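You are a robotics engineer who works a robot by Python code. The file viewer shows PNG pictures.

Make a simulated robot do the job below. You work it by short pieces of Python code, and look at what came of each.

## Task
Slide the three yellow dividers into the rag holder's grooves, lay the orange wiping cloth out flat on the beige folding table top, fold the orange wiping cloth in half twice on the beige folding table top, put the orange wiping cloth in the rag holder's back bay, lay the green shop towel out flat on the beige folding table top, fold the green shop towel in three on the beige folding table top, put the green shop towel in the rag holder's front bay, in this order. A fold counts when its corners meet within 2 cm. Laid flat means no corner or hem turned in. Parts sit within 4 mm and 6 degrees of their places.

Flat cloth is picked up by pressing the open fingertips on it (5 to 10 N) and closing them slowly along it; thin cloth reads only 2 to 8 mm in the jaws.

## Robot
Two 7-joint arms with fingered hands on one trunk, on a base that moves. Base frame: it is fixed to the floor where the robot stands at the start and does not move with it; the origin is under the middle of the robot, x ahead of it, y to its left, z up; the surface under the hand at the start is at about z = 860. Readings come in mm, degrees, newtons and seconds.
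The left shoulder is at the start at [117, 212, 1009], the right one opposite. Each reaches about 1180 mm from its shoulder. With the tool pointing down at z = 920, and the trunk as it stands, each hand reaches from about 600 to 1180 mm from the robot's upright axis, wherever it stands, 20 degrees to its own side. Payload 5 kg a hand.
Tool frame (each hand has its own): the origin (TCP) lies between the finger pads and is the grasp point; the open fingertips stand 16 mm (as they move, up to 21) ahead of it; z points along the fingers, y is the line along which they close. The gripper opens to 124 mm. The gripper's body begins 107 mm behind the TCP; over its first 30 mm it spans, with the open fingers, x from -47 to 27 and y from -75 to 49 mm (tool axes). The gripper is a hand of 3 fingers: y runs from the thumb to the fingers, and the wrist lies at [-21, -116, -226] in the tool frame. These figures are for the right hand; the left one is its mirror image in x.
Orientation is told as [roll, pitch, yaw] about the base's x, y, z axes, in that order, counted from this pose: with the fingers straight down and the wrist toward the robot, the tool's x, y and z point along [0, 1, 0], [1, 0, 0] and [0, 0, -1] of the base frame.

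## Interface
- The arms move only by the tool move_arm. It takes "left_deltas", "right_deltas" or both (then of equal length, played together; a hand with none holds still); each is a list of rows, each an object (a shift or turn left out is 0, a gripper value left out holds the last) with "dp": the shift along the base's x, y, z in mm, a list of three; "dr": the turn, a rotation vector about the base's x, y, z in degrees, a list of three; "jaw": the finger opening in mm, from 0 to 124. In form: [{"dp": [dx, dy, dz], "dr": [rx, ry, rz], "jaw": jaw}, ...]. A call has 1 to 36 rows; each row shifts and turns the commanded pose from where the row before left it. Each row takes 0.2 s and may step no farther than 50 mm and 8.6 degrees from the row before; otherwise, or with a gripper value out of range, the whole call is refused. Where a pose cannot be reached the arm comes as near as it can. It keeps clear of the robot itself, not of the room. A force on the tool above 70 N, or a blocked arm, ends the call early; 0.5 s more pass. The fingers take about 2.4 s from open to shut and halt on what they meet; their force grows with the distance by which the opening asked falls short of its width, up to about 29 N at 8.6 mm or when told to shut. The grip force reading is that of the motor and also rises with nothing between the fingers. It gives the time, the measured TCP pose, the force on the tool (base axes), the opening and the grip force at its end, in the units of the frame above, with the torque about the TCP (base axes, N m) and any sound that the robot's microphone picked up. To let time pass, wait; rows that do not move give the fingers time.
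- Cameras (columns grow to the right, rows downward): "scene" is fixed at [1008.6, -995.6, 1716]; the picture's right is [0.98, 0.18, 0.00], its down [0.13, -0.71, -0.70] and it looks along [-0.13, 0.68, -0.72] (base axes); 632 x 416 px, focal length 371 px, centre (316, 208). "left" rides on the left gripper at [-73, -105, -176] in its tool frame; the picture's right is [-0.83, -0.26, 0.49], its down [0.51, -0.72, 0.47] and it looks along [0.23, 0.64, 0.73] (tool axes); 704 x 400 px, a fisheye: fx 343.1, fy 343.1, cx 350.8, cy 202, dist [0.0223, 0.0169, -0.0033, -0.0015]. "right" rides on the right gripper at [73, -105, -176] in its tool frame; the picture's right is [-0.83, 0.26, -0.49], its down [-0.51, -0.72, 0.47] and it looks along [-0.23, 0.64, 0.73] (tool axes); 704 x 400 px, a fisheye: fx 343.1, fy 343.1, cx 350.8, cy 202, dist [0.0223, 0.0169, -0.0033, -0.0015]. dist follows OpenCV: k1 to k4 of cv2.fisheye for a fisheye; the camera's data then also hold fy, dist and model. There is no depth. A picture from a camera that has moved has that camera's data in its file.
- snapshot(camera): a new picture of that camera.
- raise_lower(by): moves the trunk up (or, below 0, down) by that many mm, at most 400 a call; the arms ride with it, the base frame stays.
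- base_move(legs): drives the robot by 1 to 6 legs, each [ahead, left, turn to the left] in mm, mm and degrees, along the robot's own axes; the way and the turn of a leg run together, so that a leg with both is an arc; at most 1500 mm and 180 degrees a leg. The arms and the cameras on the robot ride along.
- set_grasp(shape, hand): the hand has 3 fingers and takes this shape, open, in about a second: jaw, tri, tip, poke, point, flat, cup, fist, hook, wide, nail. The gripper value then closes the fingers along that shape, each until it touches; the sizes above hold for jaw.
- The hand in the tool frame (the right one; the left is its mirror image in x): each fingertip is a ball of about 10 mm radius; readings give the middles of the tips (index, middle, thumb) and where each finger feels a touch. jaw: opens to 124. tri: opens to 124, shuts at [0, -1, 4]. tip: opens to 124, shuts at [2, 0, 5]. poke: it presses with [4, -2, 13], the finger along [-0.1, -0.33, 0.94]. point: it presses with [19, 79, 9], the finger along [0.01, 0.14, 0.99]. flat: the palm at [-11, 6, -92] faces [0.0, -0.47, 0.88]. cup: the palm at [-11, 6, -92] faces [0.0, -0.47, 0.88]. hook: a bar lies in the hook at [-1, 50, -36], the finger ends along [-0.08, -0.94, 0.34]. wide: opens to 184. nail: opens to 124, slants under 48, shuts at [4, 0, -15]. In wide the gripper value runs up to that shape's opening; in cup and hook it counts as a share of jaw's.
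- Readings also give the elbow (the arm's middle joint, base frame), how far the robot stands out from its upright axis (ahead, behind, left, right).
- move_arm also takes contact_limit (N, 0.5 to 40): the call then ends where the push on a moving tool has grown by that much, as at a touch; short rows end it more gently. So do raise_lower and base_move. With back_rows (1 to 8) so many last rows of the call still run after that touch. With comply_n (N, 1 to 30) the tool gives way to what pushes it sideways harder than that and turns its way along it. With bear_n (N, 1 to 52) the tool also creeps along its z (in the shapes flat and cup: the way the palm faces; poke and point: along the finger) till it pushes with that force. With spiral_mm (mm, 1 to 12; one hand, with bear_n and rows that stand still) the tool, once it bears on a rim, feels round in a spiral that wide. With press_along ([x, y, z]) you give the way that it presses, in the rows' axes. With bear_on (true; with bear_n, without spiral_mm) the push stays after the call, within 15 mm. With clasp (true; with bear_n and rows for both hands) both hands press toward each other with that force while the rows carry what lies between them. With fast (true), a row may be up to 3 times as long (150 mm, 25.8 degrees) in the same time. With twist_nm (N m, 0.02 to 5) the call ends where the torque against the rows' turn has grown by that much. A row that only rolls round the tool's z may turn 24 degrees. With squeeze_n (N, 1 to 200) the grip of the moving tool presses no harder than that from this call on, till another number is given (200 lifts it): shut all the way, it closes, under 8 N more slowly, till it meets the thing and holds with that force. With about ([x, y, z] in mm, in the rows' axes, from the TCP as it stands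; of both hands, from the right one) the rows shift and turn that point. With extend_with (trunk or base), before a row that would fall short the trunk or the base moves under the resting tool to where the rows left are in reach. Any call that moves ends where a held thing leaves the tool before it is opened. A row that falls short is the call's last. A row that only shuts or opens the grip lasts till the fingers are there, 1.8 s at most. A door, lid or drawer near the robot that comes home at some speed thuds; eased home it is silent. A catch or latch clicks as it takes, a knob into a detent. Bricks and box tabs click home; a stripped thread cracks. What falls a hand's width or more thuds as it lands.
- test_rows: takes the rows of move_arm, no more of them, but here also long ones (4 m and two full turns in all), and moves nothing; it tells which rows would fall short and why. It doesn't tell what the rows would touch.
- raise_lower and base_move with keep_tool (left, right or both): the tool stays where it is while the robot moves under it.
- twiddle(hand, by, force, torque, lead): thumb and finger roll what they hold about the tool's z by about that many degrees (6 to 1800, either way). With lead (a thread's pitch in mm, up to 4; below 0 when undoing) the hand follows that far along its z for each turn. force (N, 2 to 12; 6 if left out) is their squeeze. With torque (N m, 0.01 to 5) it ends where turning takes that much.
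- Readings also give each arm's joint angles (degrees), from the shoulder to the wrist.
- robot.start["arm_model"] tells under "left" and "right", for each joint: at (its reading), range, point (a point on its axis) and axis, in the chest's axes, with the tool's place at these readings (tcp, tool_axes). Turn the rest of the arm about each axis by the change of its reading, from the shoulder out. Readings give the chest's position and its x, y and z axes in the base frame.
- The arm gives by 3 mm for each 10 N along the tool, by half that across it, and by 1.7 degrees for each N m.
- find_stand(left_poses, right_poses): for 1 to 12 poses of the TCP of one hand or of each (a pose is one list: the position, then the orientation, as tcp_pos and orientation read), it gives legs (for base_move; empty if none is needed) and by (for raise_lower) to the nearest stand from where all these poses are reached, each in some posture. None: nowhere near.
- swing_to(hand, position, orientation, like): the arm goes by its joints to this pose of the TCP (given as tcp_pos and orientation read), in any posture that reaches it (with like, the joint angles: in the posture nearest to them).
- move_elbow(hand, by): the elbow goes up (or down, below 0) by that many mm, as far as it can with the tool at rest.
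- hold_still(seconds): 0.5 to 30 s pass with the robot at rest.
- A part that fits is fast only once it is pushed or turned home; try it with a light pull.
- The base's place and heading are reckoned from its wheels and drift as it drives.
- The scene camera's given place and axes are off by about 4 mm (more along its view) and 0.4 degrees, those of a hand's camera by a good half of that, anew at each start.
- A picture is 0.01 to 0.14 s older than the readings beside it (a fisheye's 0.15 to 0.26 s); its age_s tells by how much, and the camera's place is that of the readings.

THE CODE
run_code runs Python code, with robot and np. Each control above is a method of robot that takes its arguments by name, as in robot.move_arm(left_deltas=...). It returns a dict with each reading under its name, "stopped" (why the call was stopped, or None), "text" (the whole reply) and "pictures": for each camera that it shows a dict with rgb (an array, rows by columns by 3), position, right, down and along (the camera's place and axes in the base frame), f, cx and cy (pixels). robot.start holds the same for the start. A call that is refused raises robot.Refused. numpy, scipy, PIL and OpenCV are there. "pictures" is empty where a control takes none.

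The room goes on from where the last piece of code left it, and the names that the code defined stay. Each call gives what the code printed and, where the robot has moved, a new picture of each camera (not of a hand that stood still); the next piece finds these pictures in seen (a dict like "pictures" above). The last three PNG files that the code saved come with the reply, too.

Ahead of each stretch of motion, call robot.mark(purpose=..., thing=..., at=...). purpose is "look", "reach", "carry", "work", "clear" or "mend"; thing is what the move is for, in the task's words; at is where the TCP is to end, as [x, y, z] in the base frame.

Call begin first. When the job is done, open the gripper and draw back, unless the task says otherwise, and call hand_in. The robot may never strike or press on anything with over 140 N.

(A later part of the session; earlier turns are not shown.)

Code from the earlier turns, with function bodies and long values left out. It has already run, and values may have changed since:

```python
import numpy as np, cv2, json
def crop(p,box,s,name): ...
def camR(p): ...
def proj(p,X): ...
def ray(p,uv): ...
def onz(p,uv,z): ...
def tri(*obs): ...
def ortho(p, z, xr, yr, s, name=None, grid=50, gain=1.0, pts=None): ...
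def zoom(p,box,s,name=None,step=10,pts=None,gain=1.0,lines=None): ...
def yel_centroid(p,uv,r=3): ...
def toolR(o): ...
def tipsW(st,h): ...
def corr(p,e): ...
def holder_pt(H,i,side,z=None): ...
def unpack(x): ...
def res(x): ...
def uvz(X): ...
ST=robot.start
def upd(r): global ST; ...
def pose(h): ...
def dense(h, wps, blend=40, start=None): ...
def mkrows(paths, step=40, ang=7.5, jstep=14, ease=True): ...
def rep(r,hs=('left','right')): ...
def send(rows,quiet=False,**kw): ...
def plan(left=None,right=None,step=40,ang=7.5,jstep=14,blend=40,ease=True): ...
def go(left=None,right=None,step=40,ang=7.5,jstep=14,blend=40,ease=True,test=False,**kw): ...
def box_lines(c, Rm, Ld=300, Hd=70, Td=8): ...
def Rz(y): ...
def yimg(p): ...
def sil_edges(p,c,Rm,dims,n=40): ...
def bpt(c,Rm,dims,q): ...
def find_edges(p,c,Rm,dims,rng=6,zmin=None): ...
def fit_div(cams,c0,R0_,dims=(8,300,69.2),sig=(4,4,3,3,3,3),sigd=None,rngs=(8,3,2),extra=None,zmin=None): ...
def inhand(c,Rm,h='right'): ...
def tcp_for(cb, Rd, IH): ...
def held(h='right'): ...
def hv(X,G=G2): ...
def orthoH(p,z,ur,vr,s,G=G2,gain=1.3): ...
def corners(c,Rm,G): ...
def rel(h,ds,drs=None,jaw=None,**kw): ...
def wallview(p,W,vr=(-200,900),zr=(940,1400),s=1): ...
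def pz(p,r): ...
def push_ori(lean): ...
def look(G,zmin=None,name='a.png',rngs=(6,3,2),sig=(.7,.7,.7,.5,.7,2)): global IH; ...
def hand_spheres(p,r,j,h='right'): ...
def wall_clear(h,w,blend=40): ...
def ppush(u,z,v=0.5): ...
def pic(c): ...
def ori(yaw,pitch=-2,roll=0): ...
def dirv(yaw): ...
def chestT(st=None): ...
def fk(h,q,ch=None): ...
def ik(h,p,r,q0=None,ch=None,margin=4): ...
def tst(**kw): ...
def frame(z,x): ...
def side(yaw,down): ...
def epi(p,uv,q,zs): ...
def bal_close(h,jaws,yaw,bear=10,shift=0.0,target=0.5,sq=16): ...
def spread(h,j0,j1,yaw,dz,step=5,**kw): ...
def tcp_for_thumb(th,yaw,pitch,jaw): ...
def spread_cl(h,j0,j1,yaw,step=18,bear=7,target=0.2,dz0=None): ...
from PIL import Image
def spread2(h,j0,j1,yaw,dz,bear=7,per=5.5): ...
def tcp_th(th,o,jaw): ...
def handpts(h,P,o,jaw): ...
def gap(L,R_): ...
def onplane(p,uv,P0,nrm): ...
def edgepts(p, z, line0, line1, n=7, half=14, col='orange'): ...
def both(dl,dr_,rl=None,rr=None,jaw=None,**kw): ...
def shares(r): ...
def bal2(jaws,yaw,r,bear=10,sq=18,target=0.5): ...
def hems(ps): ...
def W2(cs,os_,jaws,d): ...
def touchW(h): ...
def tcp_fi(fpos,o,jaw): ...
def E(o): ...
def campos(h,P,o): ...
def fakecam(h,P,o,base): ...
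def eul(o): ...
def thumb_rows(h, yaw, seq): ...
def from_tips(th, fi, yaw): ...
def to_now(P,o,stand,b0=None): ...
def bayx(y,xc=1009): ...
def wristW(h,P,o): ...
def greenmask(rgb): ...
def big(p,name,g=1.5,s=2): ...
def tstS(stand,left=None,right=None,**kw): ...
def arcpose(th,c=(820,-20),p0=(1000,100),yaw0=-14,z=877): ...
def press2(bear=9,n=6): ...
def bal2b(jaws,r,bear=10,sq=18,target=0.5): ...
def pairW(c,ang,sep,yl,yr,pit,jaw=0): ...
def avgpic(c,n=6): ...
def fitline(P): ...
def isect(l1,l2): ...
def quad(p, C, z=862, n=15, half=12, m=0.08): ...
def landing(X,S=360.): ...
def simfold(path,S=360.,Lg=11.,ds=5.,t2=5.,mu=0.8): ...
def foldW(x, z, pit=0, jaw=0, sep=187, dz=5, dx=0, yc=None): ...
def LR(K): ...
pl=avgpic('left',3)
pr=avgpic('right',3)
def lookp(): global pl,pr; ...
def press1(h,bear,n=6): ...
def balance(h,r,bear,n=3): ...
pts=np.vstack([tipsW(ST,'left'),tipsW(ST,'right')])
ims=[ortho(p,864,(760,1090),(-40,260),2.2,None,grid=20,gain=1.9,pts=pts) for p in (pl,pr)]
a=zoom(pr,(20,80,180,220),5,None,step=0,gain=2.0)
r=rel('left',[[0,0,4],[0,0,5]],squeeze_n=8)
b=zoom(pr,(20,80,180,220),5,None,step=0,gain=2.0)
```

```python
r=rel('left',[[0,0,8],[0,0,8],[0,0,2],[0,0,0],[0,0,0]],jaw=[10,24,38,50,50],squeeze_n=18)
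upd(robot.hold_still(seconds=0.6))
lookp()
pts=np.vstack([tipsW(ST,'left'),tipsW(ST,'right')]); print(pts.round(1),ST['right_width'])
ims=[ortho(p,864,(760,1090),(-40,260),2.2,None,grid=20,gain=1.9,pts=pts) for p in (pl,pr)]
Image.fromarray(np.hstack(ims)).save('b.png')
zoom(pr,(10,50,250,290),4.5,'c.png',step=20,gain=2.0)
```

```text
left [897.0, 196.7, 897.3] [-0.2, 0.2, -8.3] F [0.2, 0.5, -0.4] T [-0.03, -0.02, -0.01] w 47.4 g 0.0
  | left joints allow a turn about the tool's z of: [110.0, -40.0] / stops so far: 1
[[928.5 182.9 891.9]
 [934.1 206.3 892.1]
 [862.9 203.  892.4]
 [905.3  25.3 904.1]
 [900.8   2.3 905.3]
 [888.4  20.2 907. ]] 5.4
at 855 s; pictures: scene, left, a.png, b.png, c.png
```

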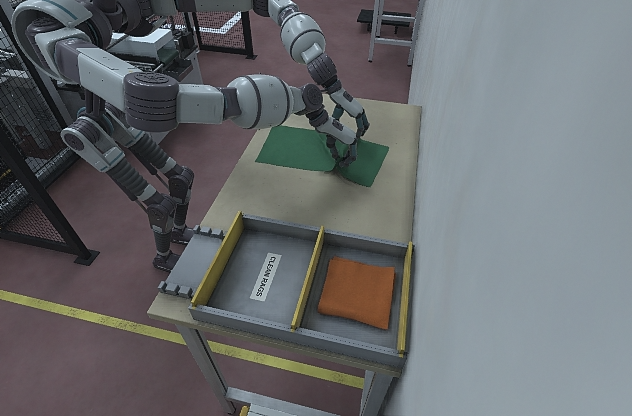

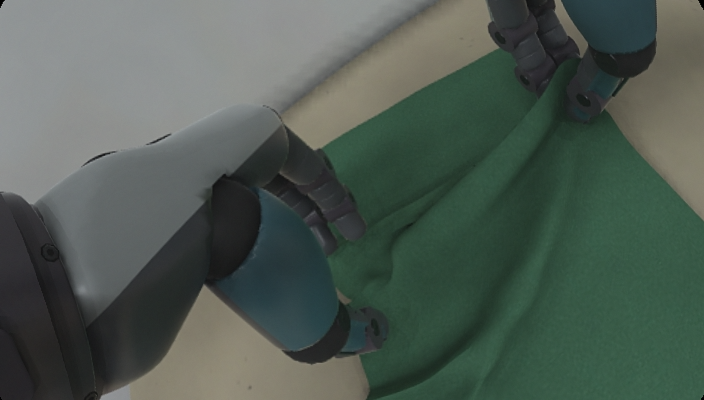

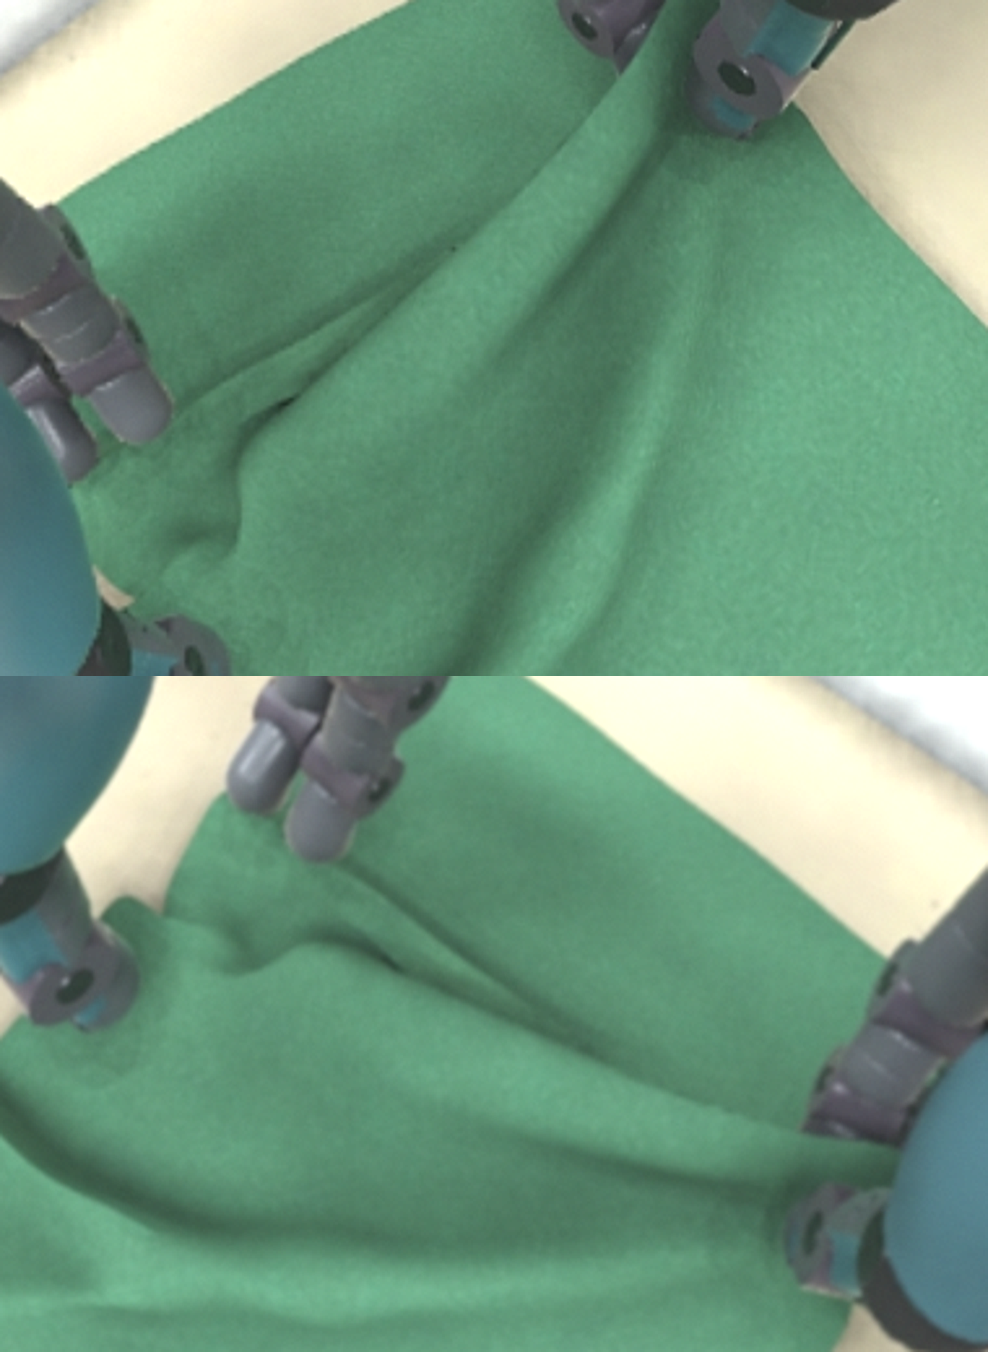

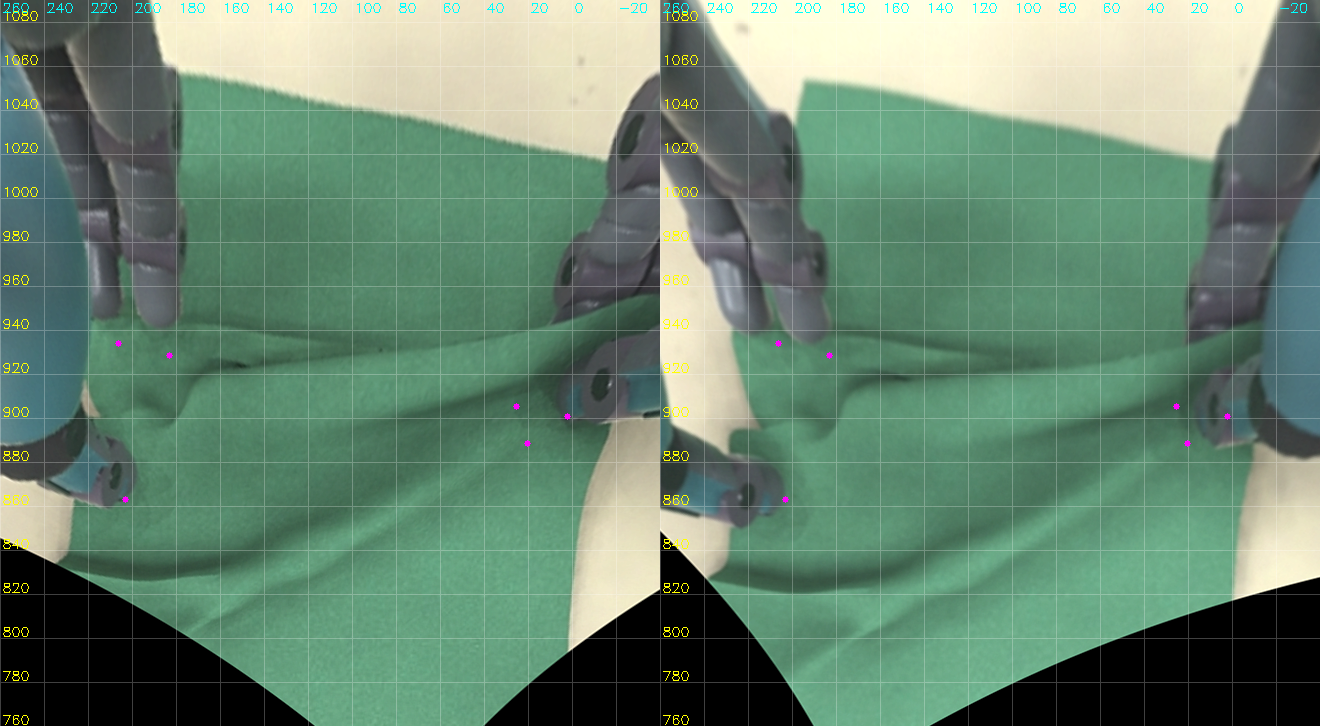

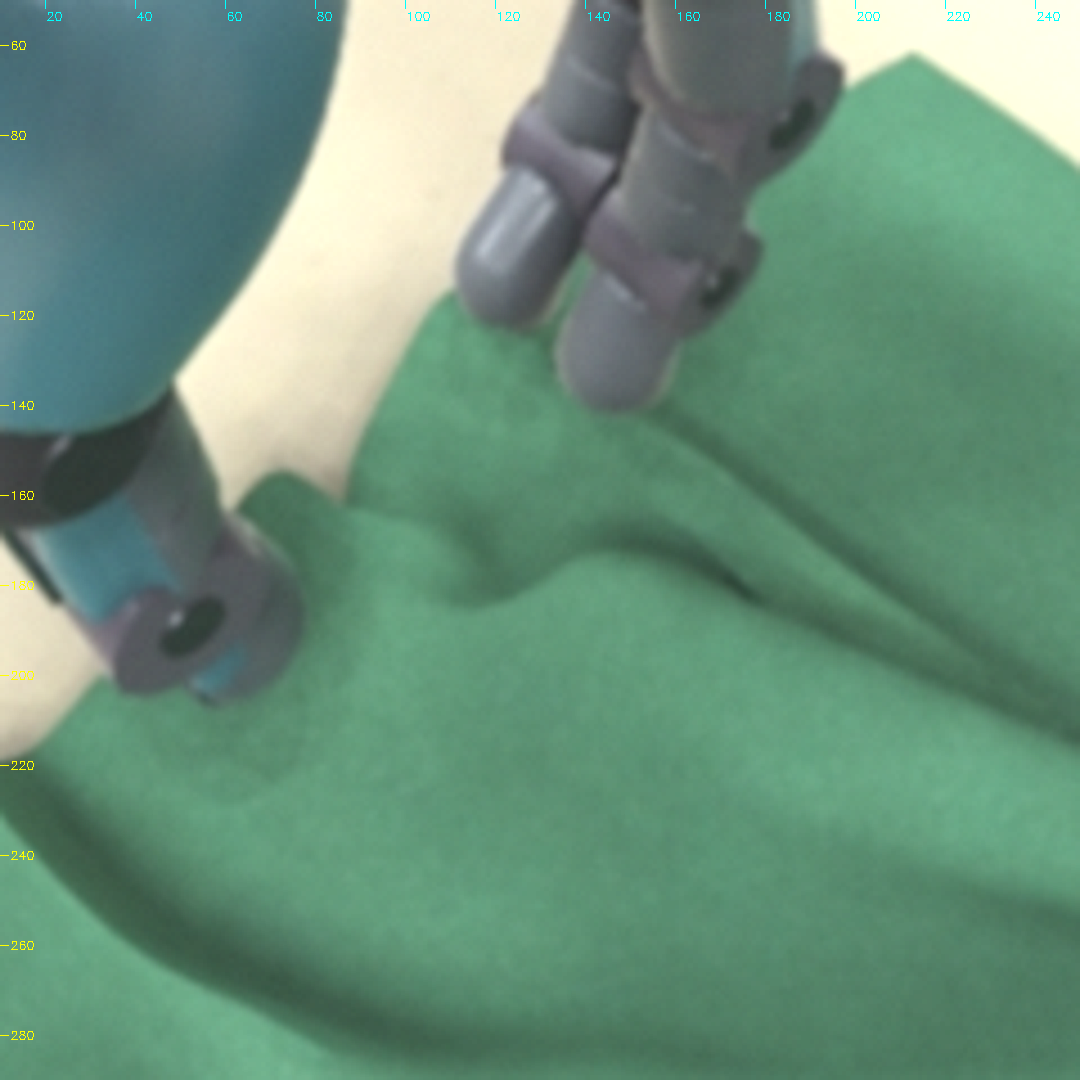

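```python
go(left=[((894,190,890),ori(-6,0.0),36),((894,190,881),ori(-6,0.0),34)],quiet=True)
r=press1('left',8); r=balance('left',r,8,1); print(r['left_width'],tipsW(ST,'left').round(1))
r=rel('right',[[0,0,7],[-3,0,5]],squeeze_n=18)
lookp(); a=zoom(pr,(20,80,200,240),4.3,None,step=0,gain=2.0)
r=rel('left',[[0,0,0]]*5,jaw=[31,28,25,22,22],bear_n=8,squeeze_n=18,quiet=True); r=balance('left',r,8,1); print(r['left_width'],r['left_grasp_force'],tipsW(ST,'left').round(1),r['right_width'])
upd(robot.hold_still(seconds=0.5))
lookp(); b=zoom(pr,(20,80,200,240),4.3,None,step=0,gain=2.0)
Image.fromarray(np.hstack([a,b])).save('c.png')
```

```text
left share 0.46 F 7.4 pitch -0.2 mid [894.7 189.3 872.4] sp 54 [872.1 871.  873.2]
34.8 [[920.3 176.6 872.1]
 [922.5 200.4 871. ]
 [867.9 190.1 873.2]]
right [891.5, 19.1, 920.7] [0.0, -0.2, -2.5] F [-0.5, 0.0, -0.4] T [0.02, 0.01, 0.01] w 5.3 g 18.4
  | right joints allow a turn about the tool's z of: [130.0, -40.0] / stops so far: 1
left share 0.59 F 6.7 pitch -0.3 mid [897.8 187.3 871.8] sp 26 [871.2 870.  873. ]
18.3 3.3 [[906.5 176.3 871.2]
 [915.6 199.9 870. ]
 [884.6 186.4 873. ]] 5.3
at 862 s; pictures: scene, right, left, a.png, c.png
```

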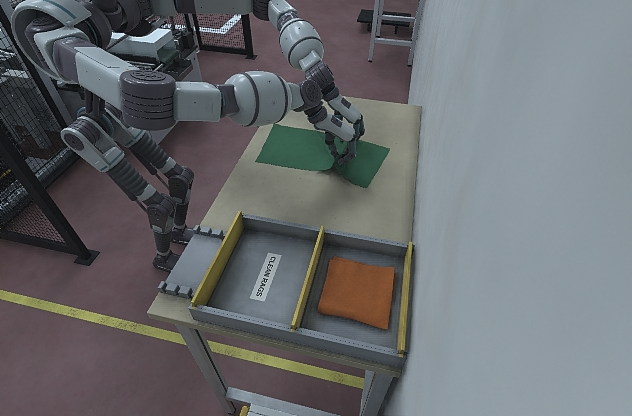

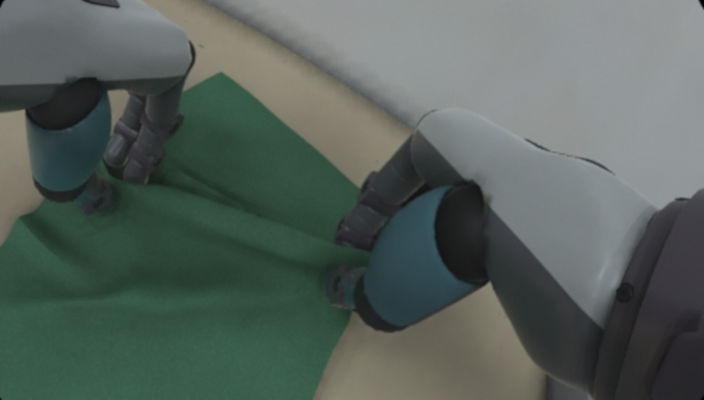

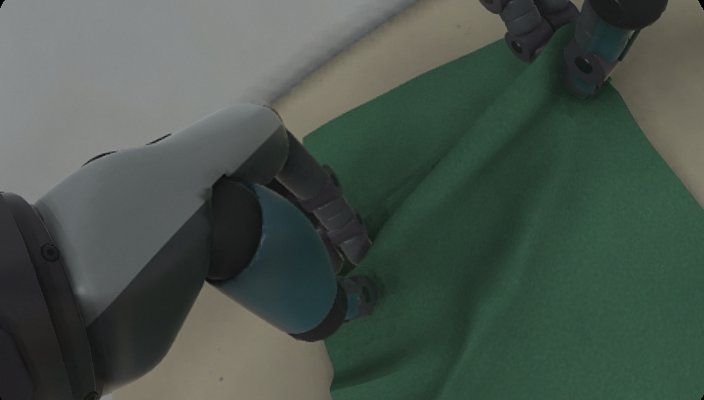

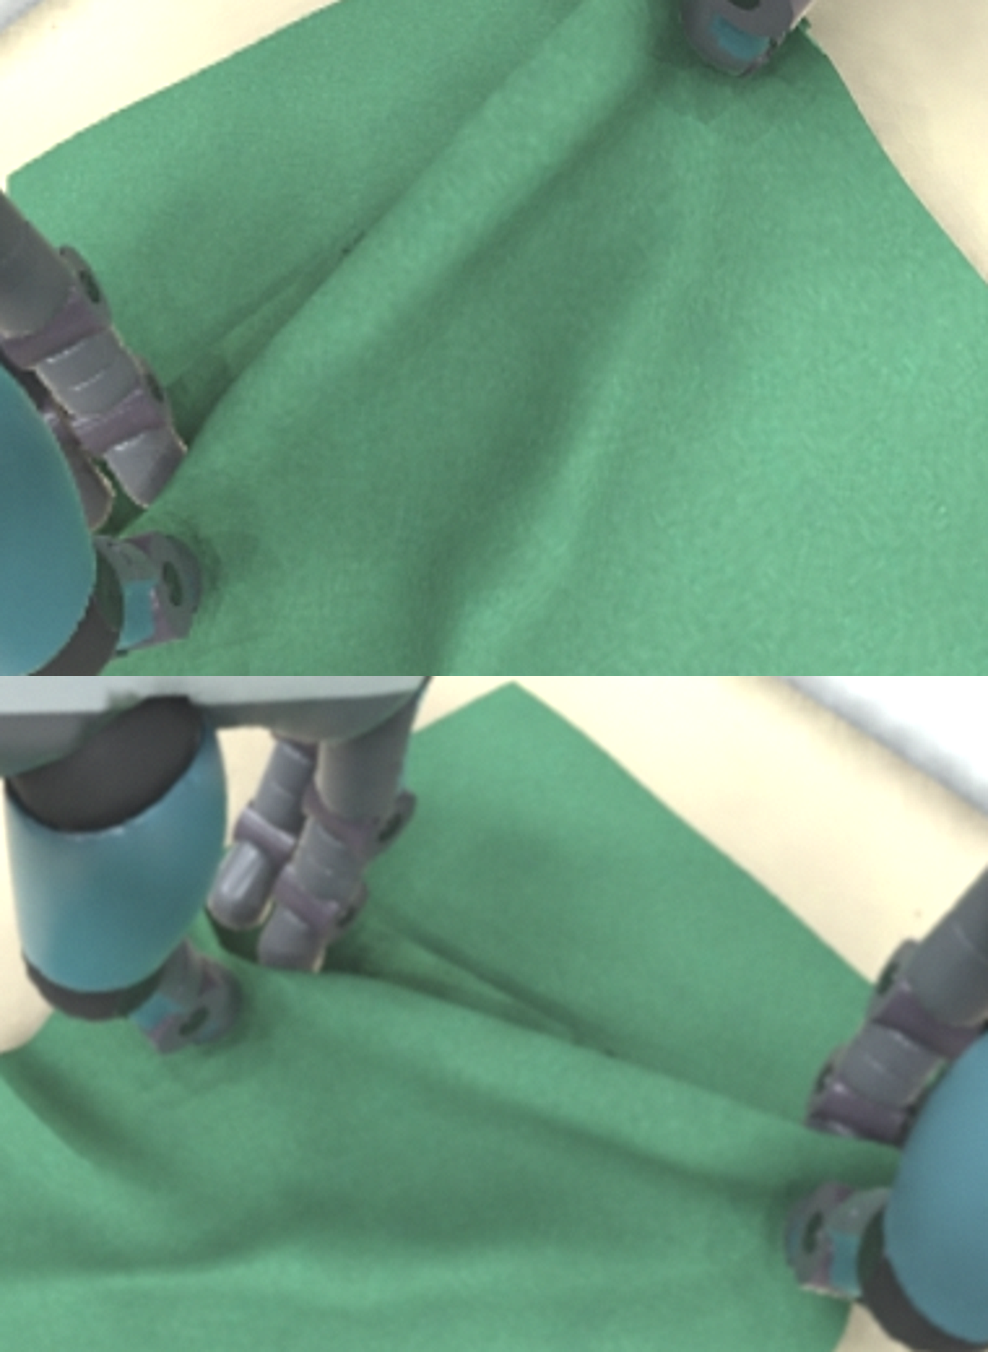

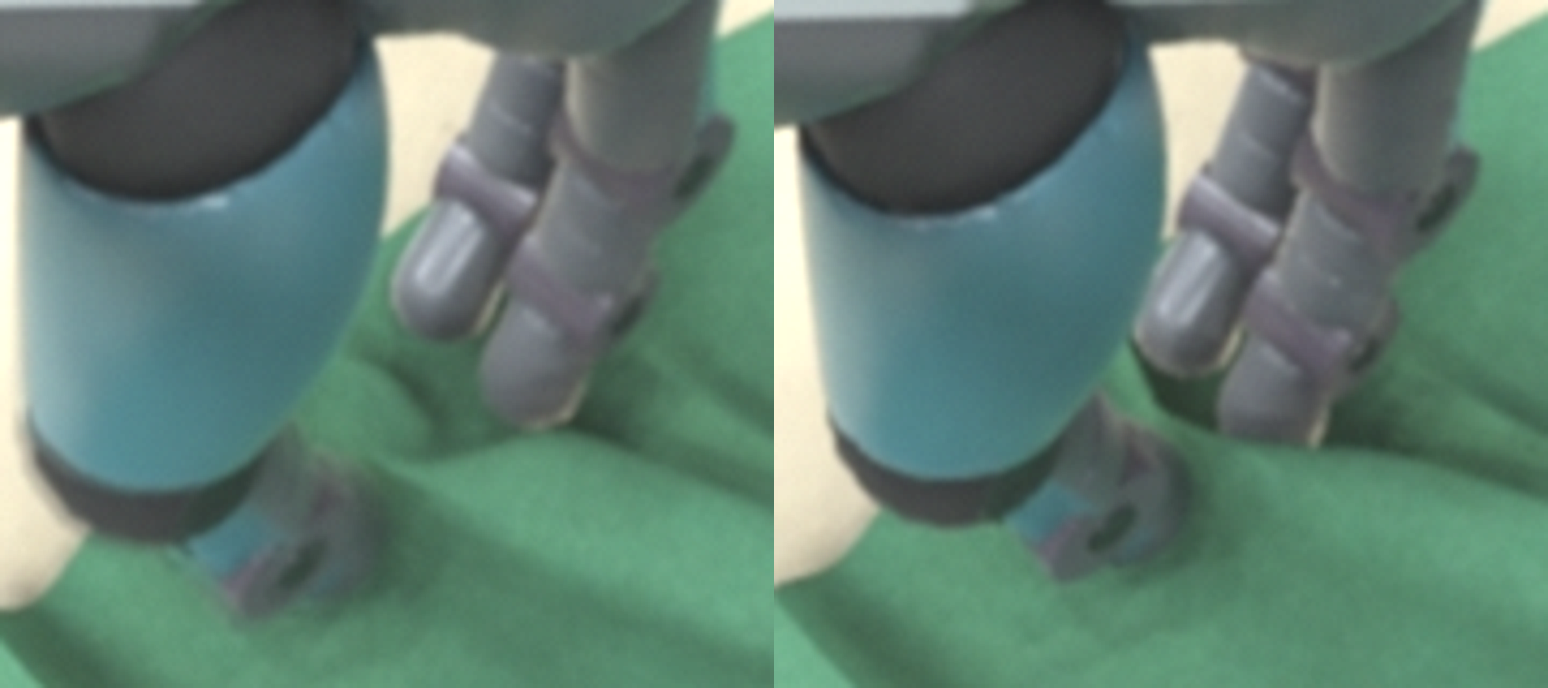

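```python
robot.mark(purpose='mend',thing='green shop towel',at=[770,205,915])
dl=[[0,0,6],[0,0,10],[0,0,12],[0,0,10],[0,0,0],[0,0,0],[0,0,0],[0,0,0]]
dr_=[[2,0,-6],[4,0,-10],[4,0,-10],[2,0,-6],[0,0,0],[0,0,0],[0,0,12],[0,0,25]]
rows={'left_deltas':[{'dp':d,'jaw':j} for d,j in zip(dl,[24,28,28,26,24,24,24,24])],'right_deltas':[{'dp':d,'jaw':j} for d,j in zip(dr_,[0,0,0,0,14,26,30,30])]}
r=send(rows,quiet=True)
PL,oL=pose('left'); PR,oR=pose('right')
Lw=[(PL+[-25,2,25],ori(-4,-0.5),24),((765,208,925),ori(-2.5,-0.8),24)]
Rw=[(PR+[-25,2,15],oR,28),((758,30,925),ori(-2.5,-0.5),24)]
r=tst(left=Lw,right=Rw); assert 'every row' in r['text']
robot.mark(purpose='reach',thing='green shop towel',at=[765,208,877])
go(left=Lw,right=Rw)
upd(robot.hold_still(seconds=0.6))
pl=avgpic('left',3); pr=avgpic('right',3); ps=avgpic('scene')
pts=np.vstack([tipsW(ST,'left'),tipsW(ST,'right')])
ims=[ortho(p,862,(530,1100),(-60,300),1.5,None,grid=50,gain=1.8,pts=pts) for p in (pl,pr,ps)]
Image.fromarray(np.hstack(ims)).save('a.png')
print('near (scene)',edgepts(ps,862,(596,235),(590,20),n=8,half=18,col='green').round(1).tolist())
```

```text
6 rows: every row is in reach
left [765.0, 206.7, 923.1] [0.0, -0.7, -2.3] F [-0.4, 0.4, -0.9] T [-0.02, 0.01, -0.01] w 25.9 g 0.0
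right [755.7, 27.4, 925.5] [0.0, -0.9, -2.2] F [0.1, 0.1, 0.8] T [-0.04, 0.02, 0.05] w 23.9 g 0.0
  | left joints allow a turn about the tool's z of: [220.0, -40.0] / right joints allow a turn about the tool's z of: [40.0, -50.0] / stops so far: 1
near (scene) [[597.5, 235.0], [598.9, 204.2], [599.0, 173.4], [600.2, 142.7], [599.8, 111.9], [601.0, 81.2], [600.9, 50.4], [599.5, 19.7]]
at 869 s; pictures: scene, right, left, a.png
```

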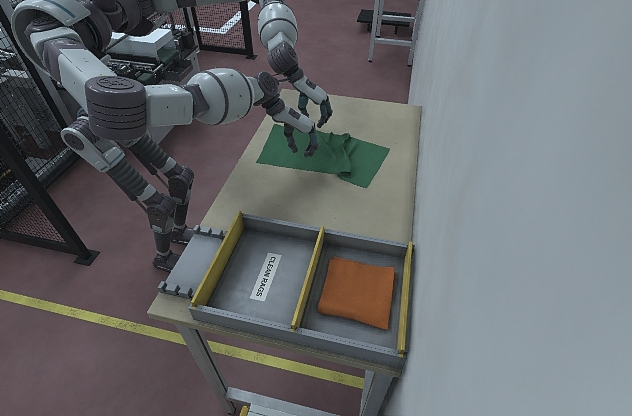

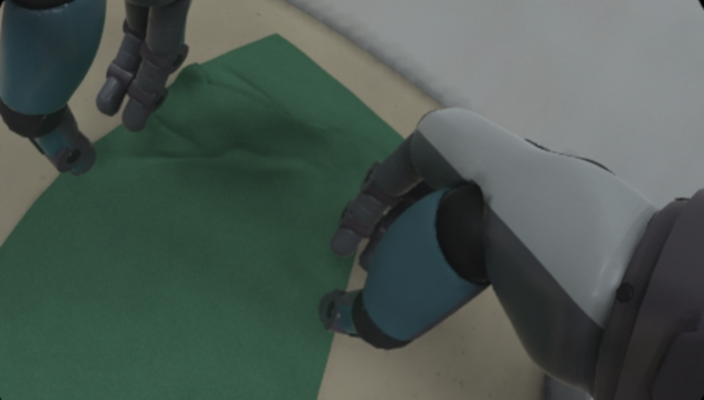

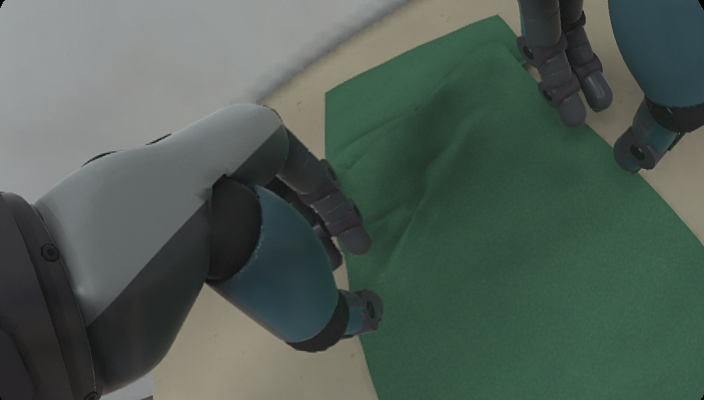

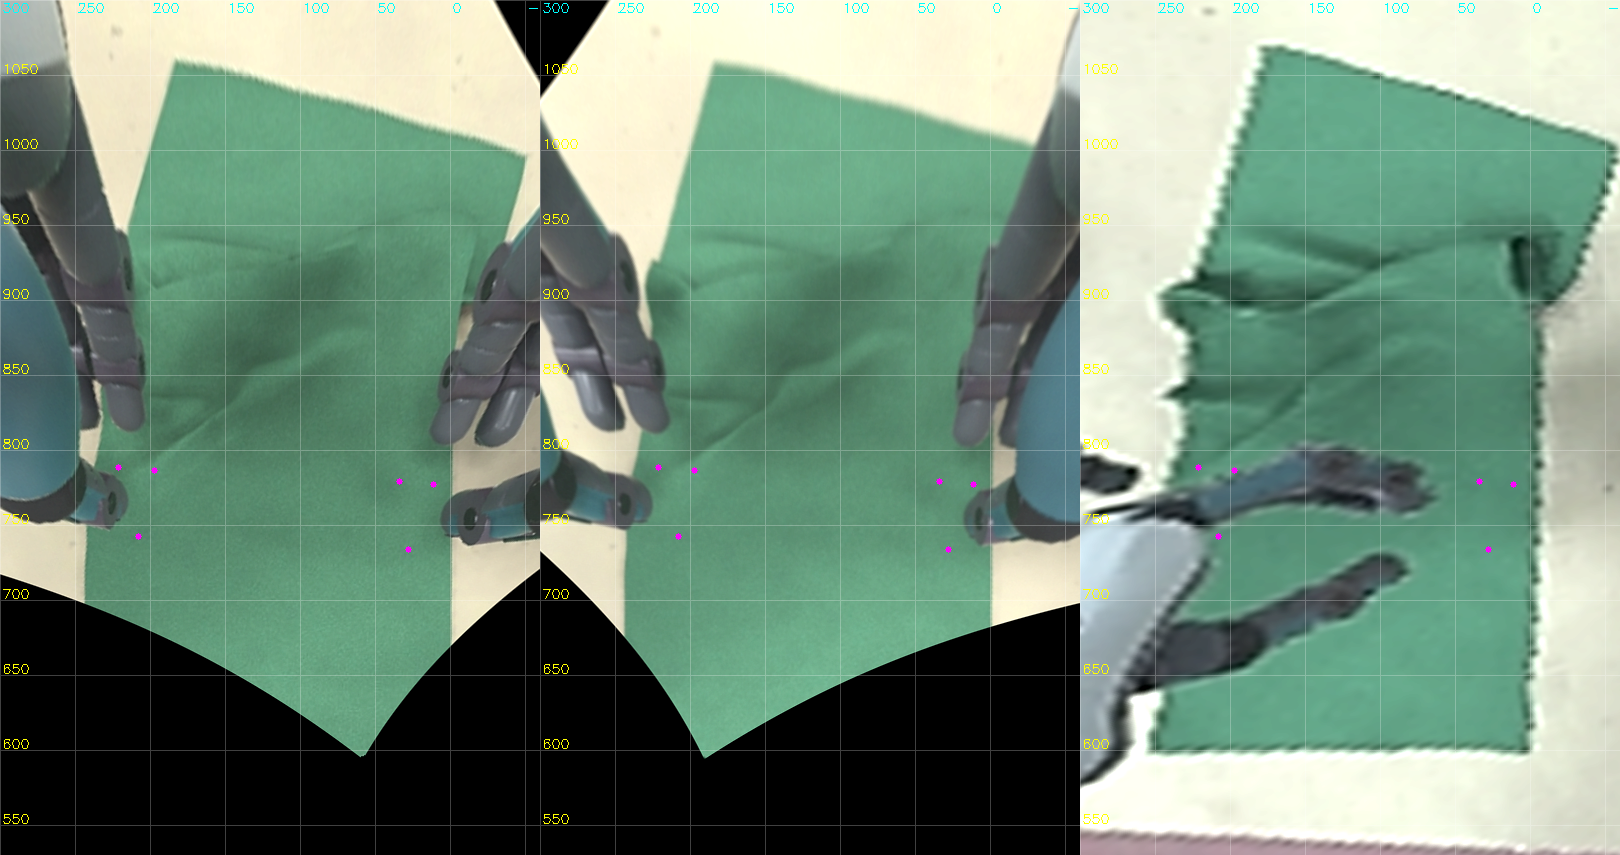

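```python
Lw=[((769,208,893),ori(-1.5,-0.8),24),((769.5,208,881),ori(-1.5,-0.8),24)]; Rw=[((769,29,893),ori(0,-0.6),24),((771,29,881),ori(0,-0.6),24)]
go(left=Lw,right=Rw,quiet=True)
r=press2(7); sh=shares(r); print(tipsW(ST,'left').round(1),tipsW(ST,'right').round(1))
```

```text
left w 23.2 g 0.0 share -0.14 F 5.9 pitch -0.6 mid [768.6 207.3 871.9] z [872.2 871.7 871.8]
  right w 25.3 g 0.0 share 0.19 F 5.0 pitch -0.5 mid [769.5  29.  873.1] z [872.1 872.6 873.9]
[[790.5 196.6 872.2]
 [792.2 220.3 871.7]
 [745.9 206.1 871.8]] [[792.9  38.1 872.1]
 [791.6  15.3 872.6]
 [746.8  31.3 873.9]]
at 871 s; pictures: scene, right, left
```

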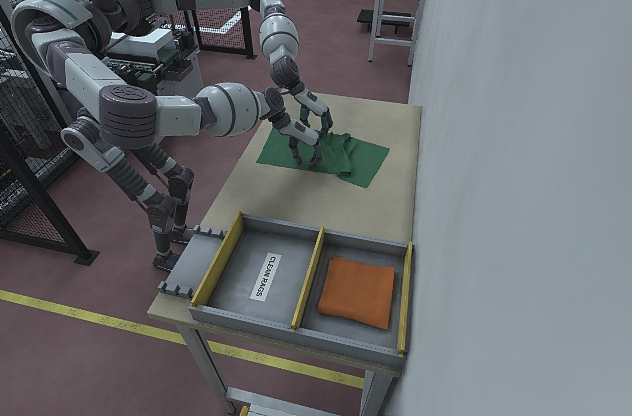

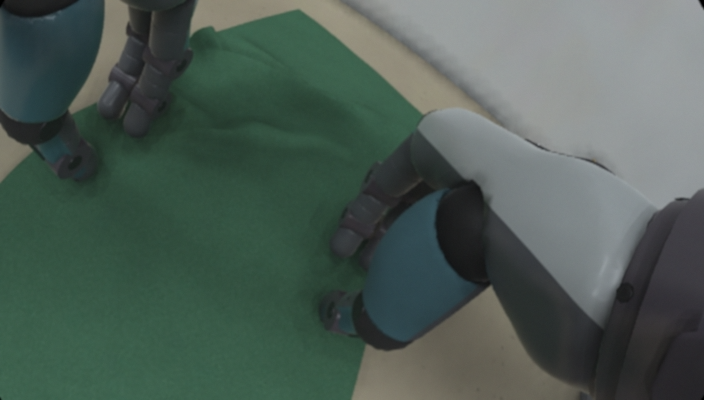

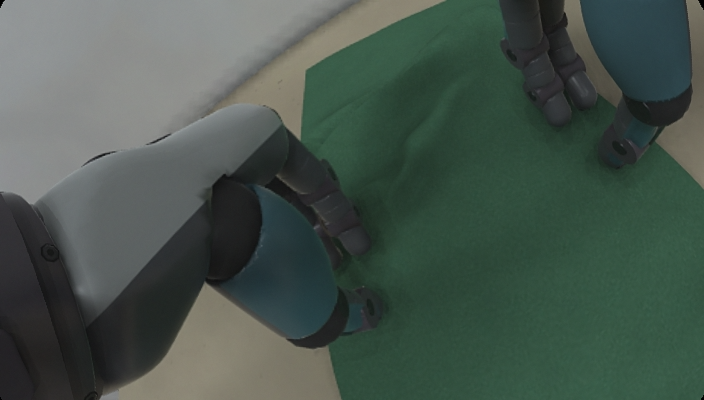

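```python
Z0=[[0,0,0]]*5
r=both(Z0,Z0,[[0,0.75,0]]+[[0,0,0]]*4,[[0,0.45,0]]+[[0,0,0]]*4,jaw=[24,22,20,18,18],bear_n=8,squeeze_n=18,quiet=True); sh=shares(r)
print(tipsW(ST,'left').round(1),tipsW(ST,'right').round(1))
upd(robot.hold_still(seconds=0.5))
lookp()
Image.fromarray(np.hstack([zoom(pr,(20,80,180,220),5,None,step=0,gain=2.0),zoom(pl,(524,70,684,210),5,None,step=0,gain=2.0)])).save('c.png')
```

```text
left w 16.0 g 2.1 share 0.54 F 6.7 pitch -0.2 mid [768.4 208.3 873.8] z [873.5 872.7 874.6]
  right w 19.1 g 0.1 share 0.44 F 7.9 pitch -0.2 mid [770.   27.9 871.6] z [869.9 871.1 872.7]
[[780.9 197.4 873.5]
 [783.8 221.8 872.7]
 [754.4 207.1 874.6]] [[788.7  38.9 869.9]
 [788.3  14.5 871.1]
 [751.6  29.1 872.7]]
at 874 s; pictures: scene, right, left, a.png, c.png
```

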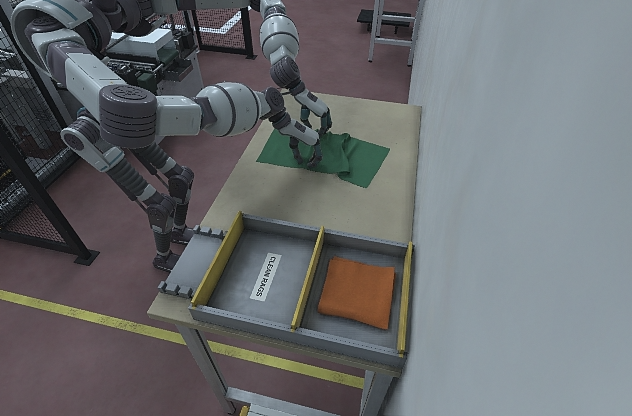

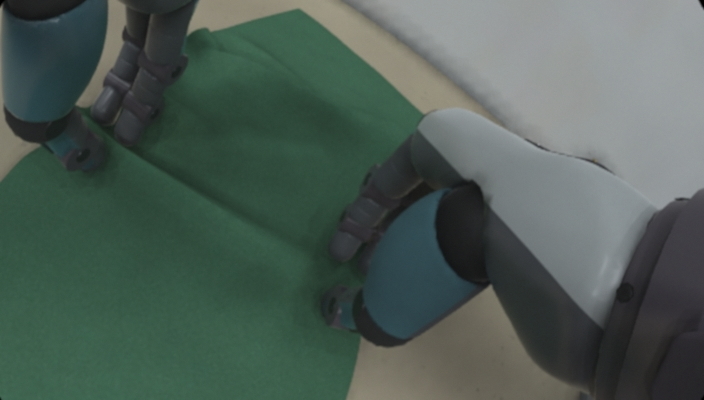

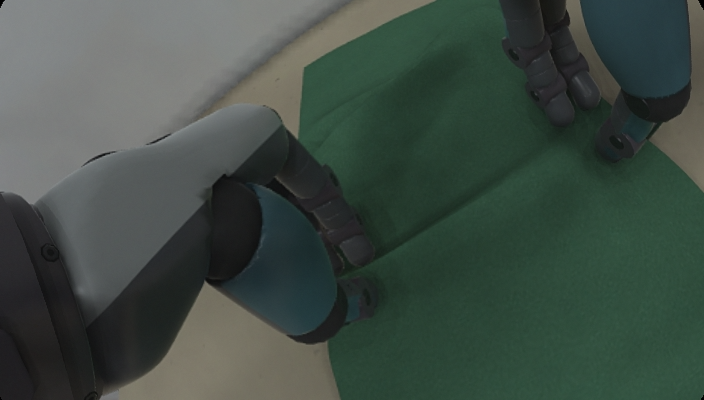

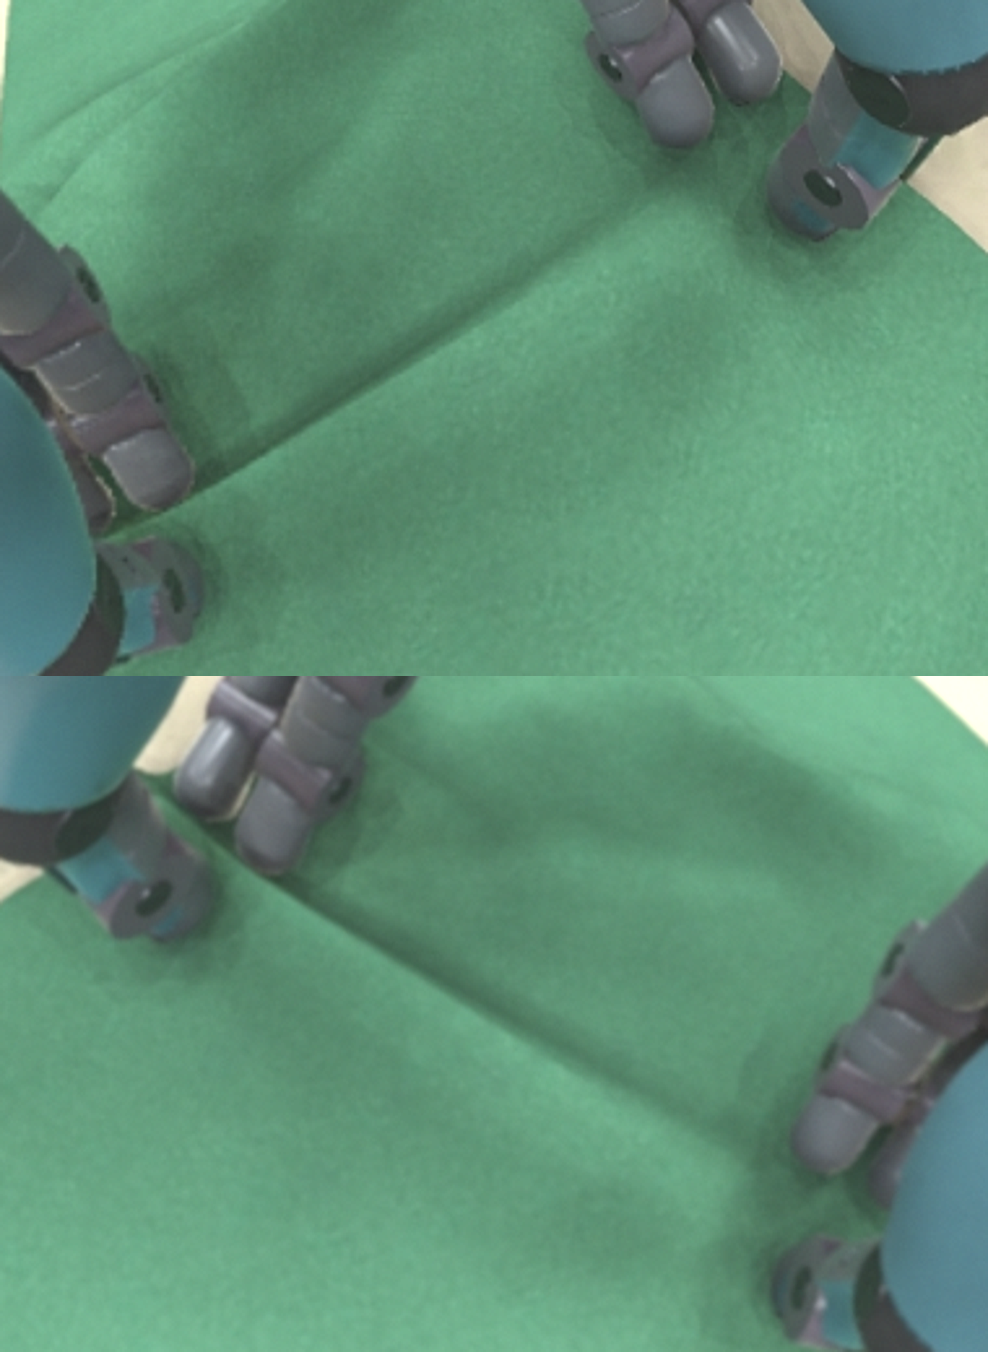

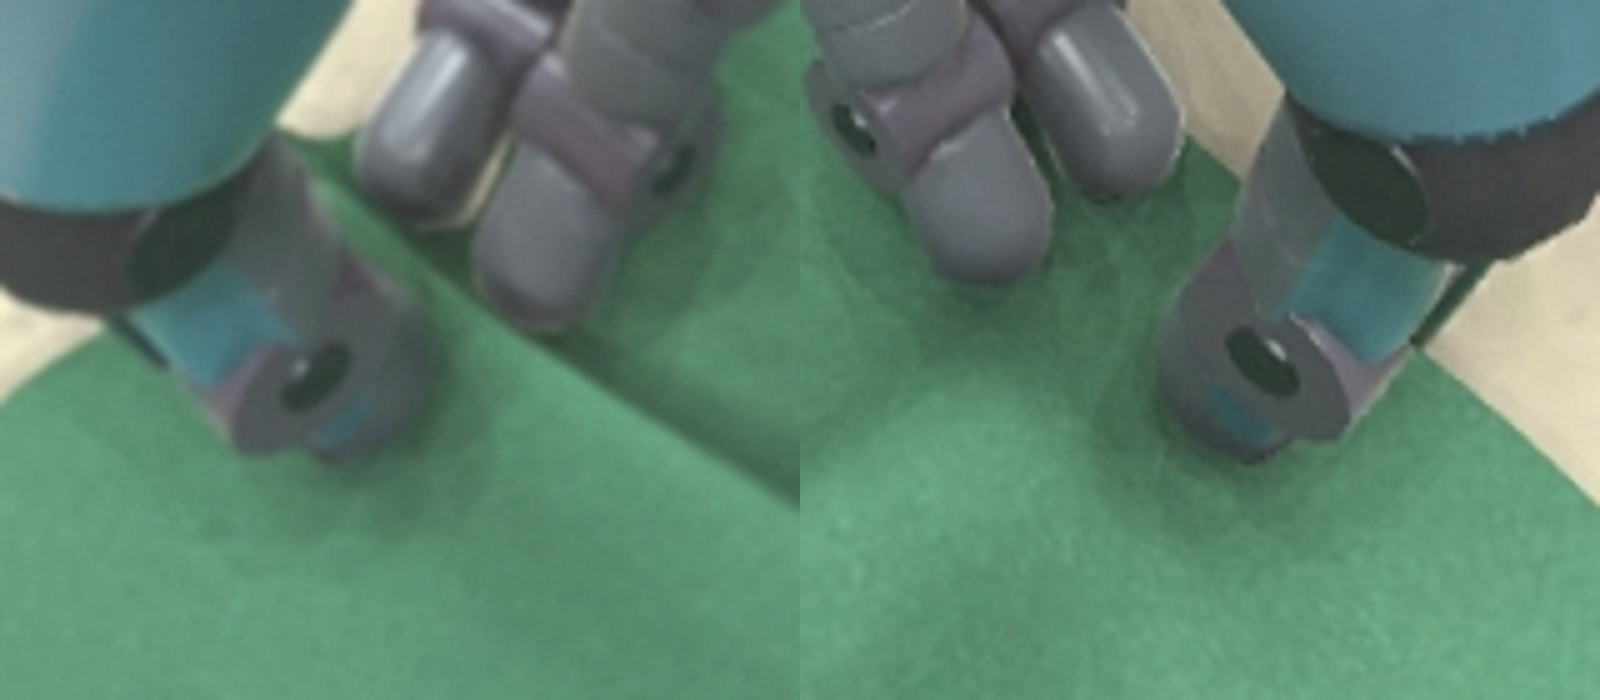

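```python
r=rel('right',[[0,0,0]]*4,jaw=[16,14,13,13],bear_n=7,squeeze_n=18,quiet=True); r=balance('right',r,7,1); print(r['right_width'],tipsW(ST,'right').round(1))
upd(robot.hold_still(seconds=0.5))
lookp()
Image.fromarray(np.hstack([zoom(pr,(20,80,180,220),5,None,step=0,gain=2.0),zoom(pl,(524,70,684,210),5,None,step=0,gain=2.0)])).save('c.png')
zoom(avgpic('scene'),(280,135,340,190),16,'b.png',gain=1.8)
```

```text
right share 0.68 F 6.9 pitch -0.1 mid [771.3  29.8 872.5] sp 25 [872.6 871.4 873. ]
9.1 [[784.1  39.7 872.6]
 [783.6  16.  871.4]
 [758.7  31.7 873. ]]
at 877 s; pictures: scene, right, a.png, c.png, b.png
```

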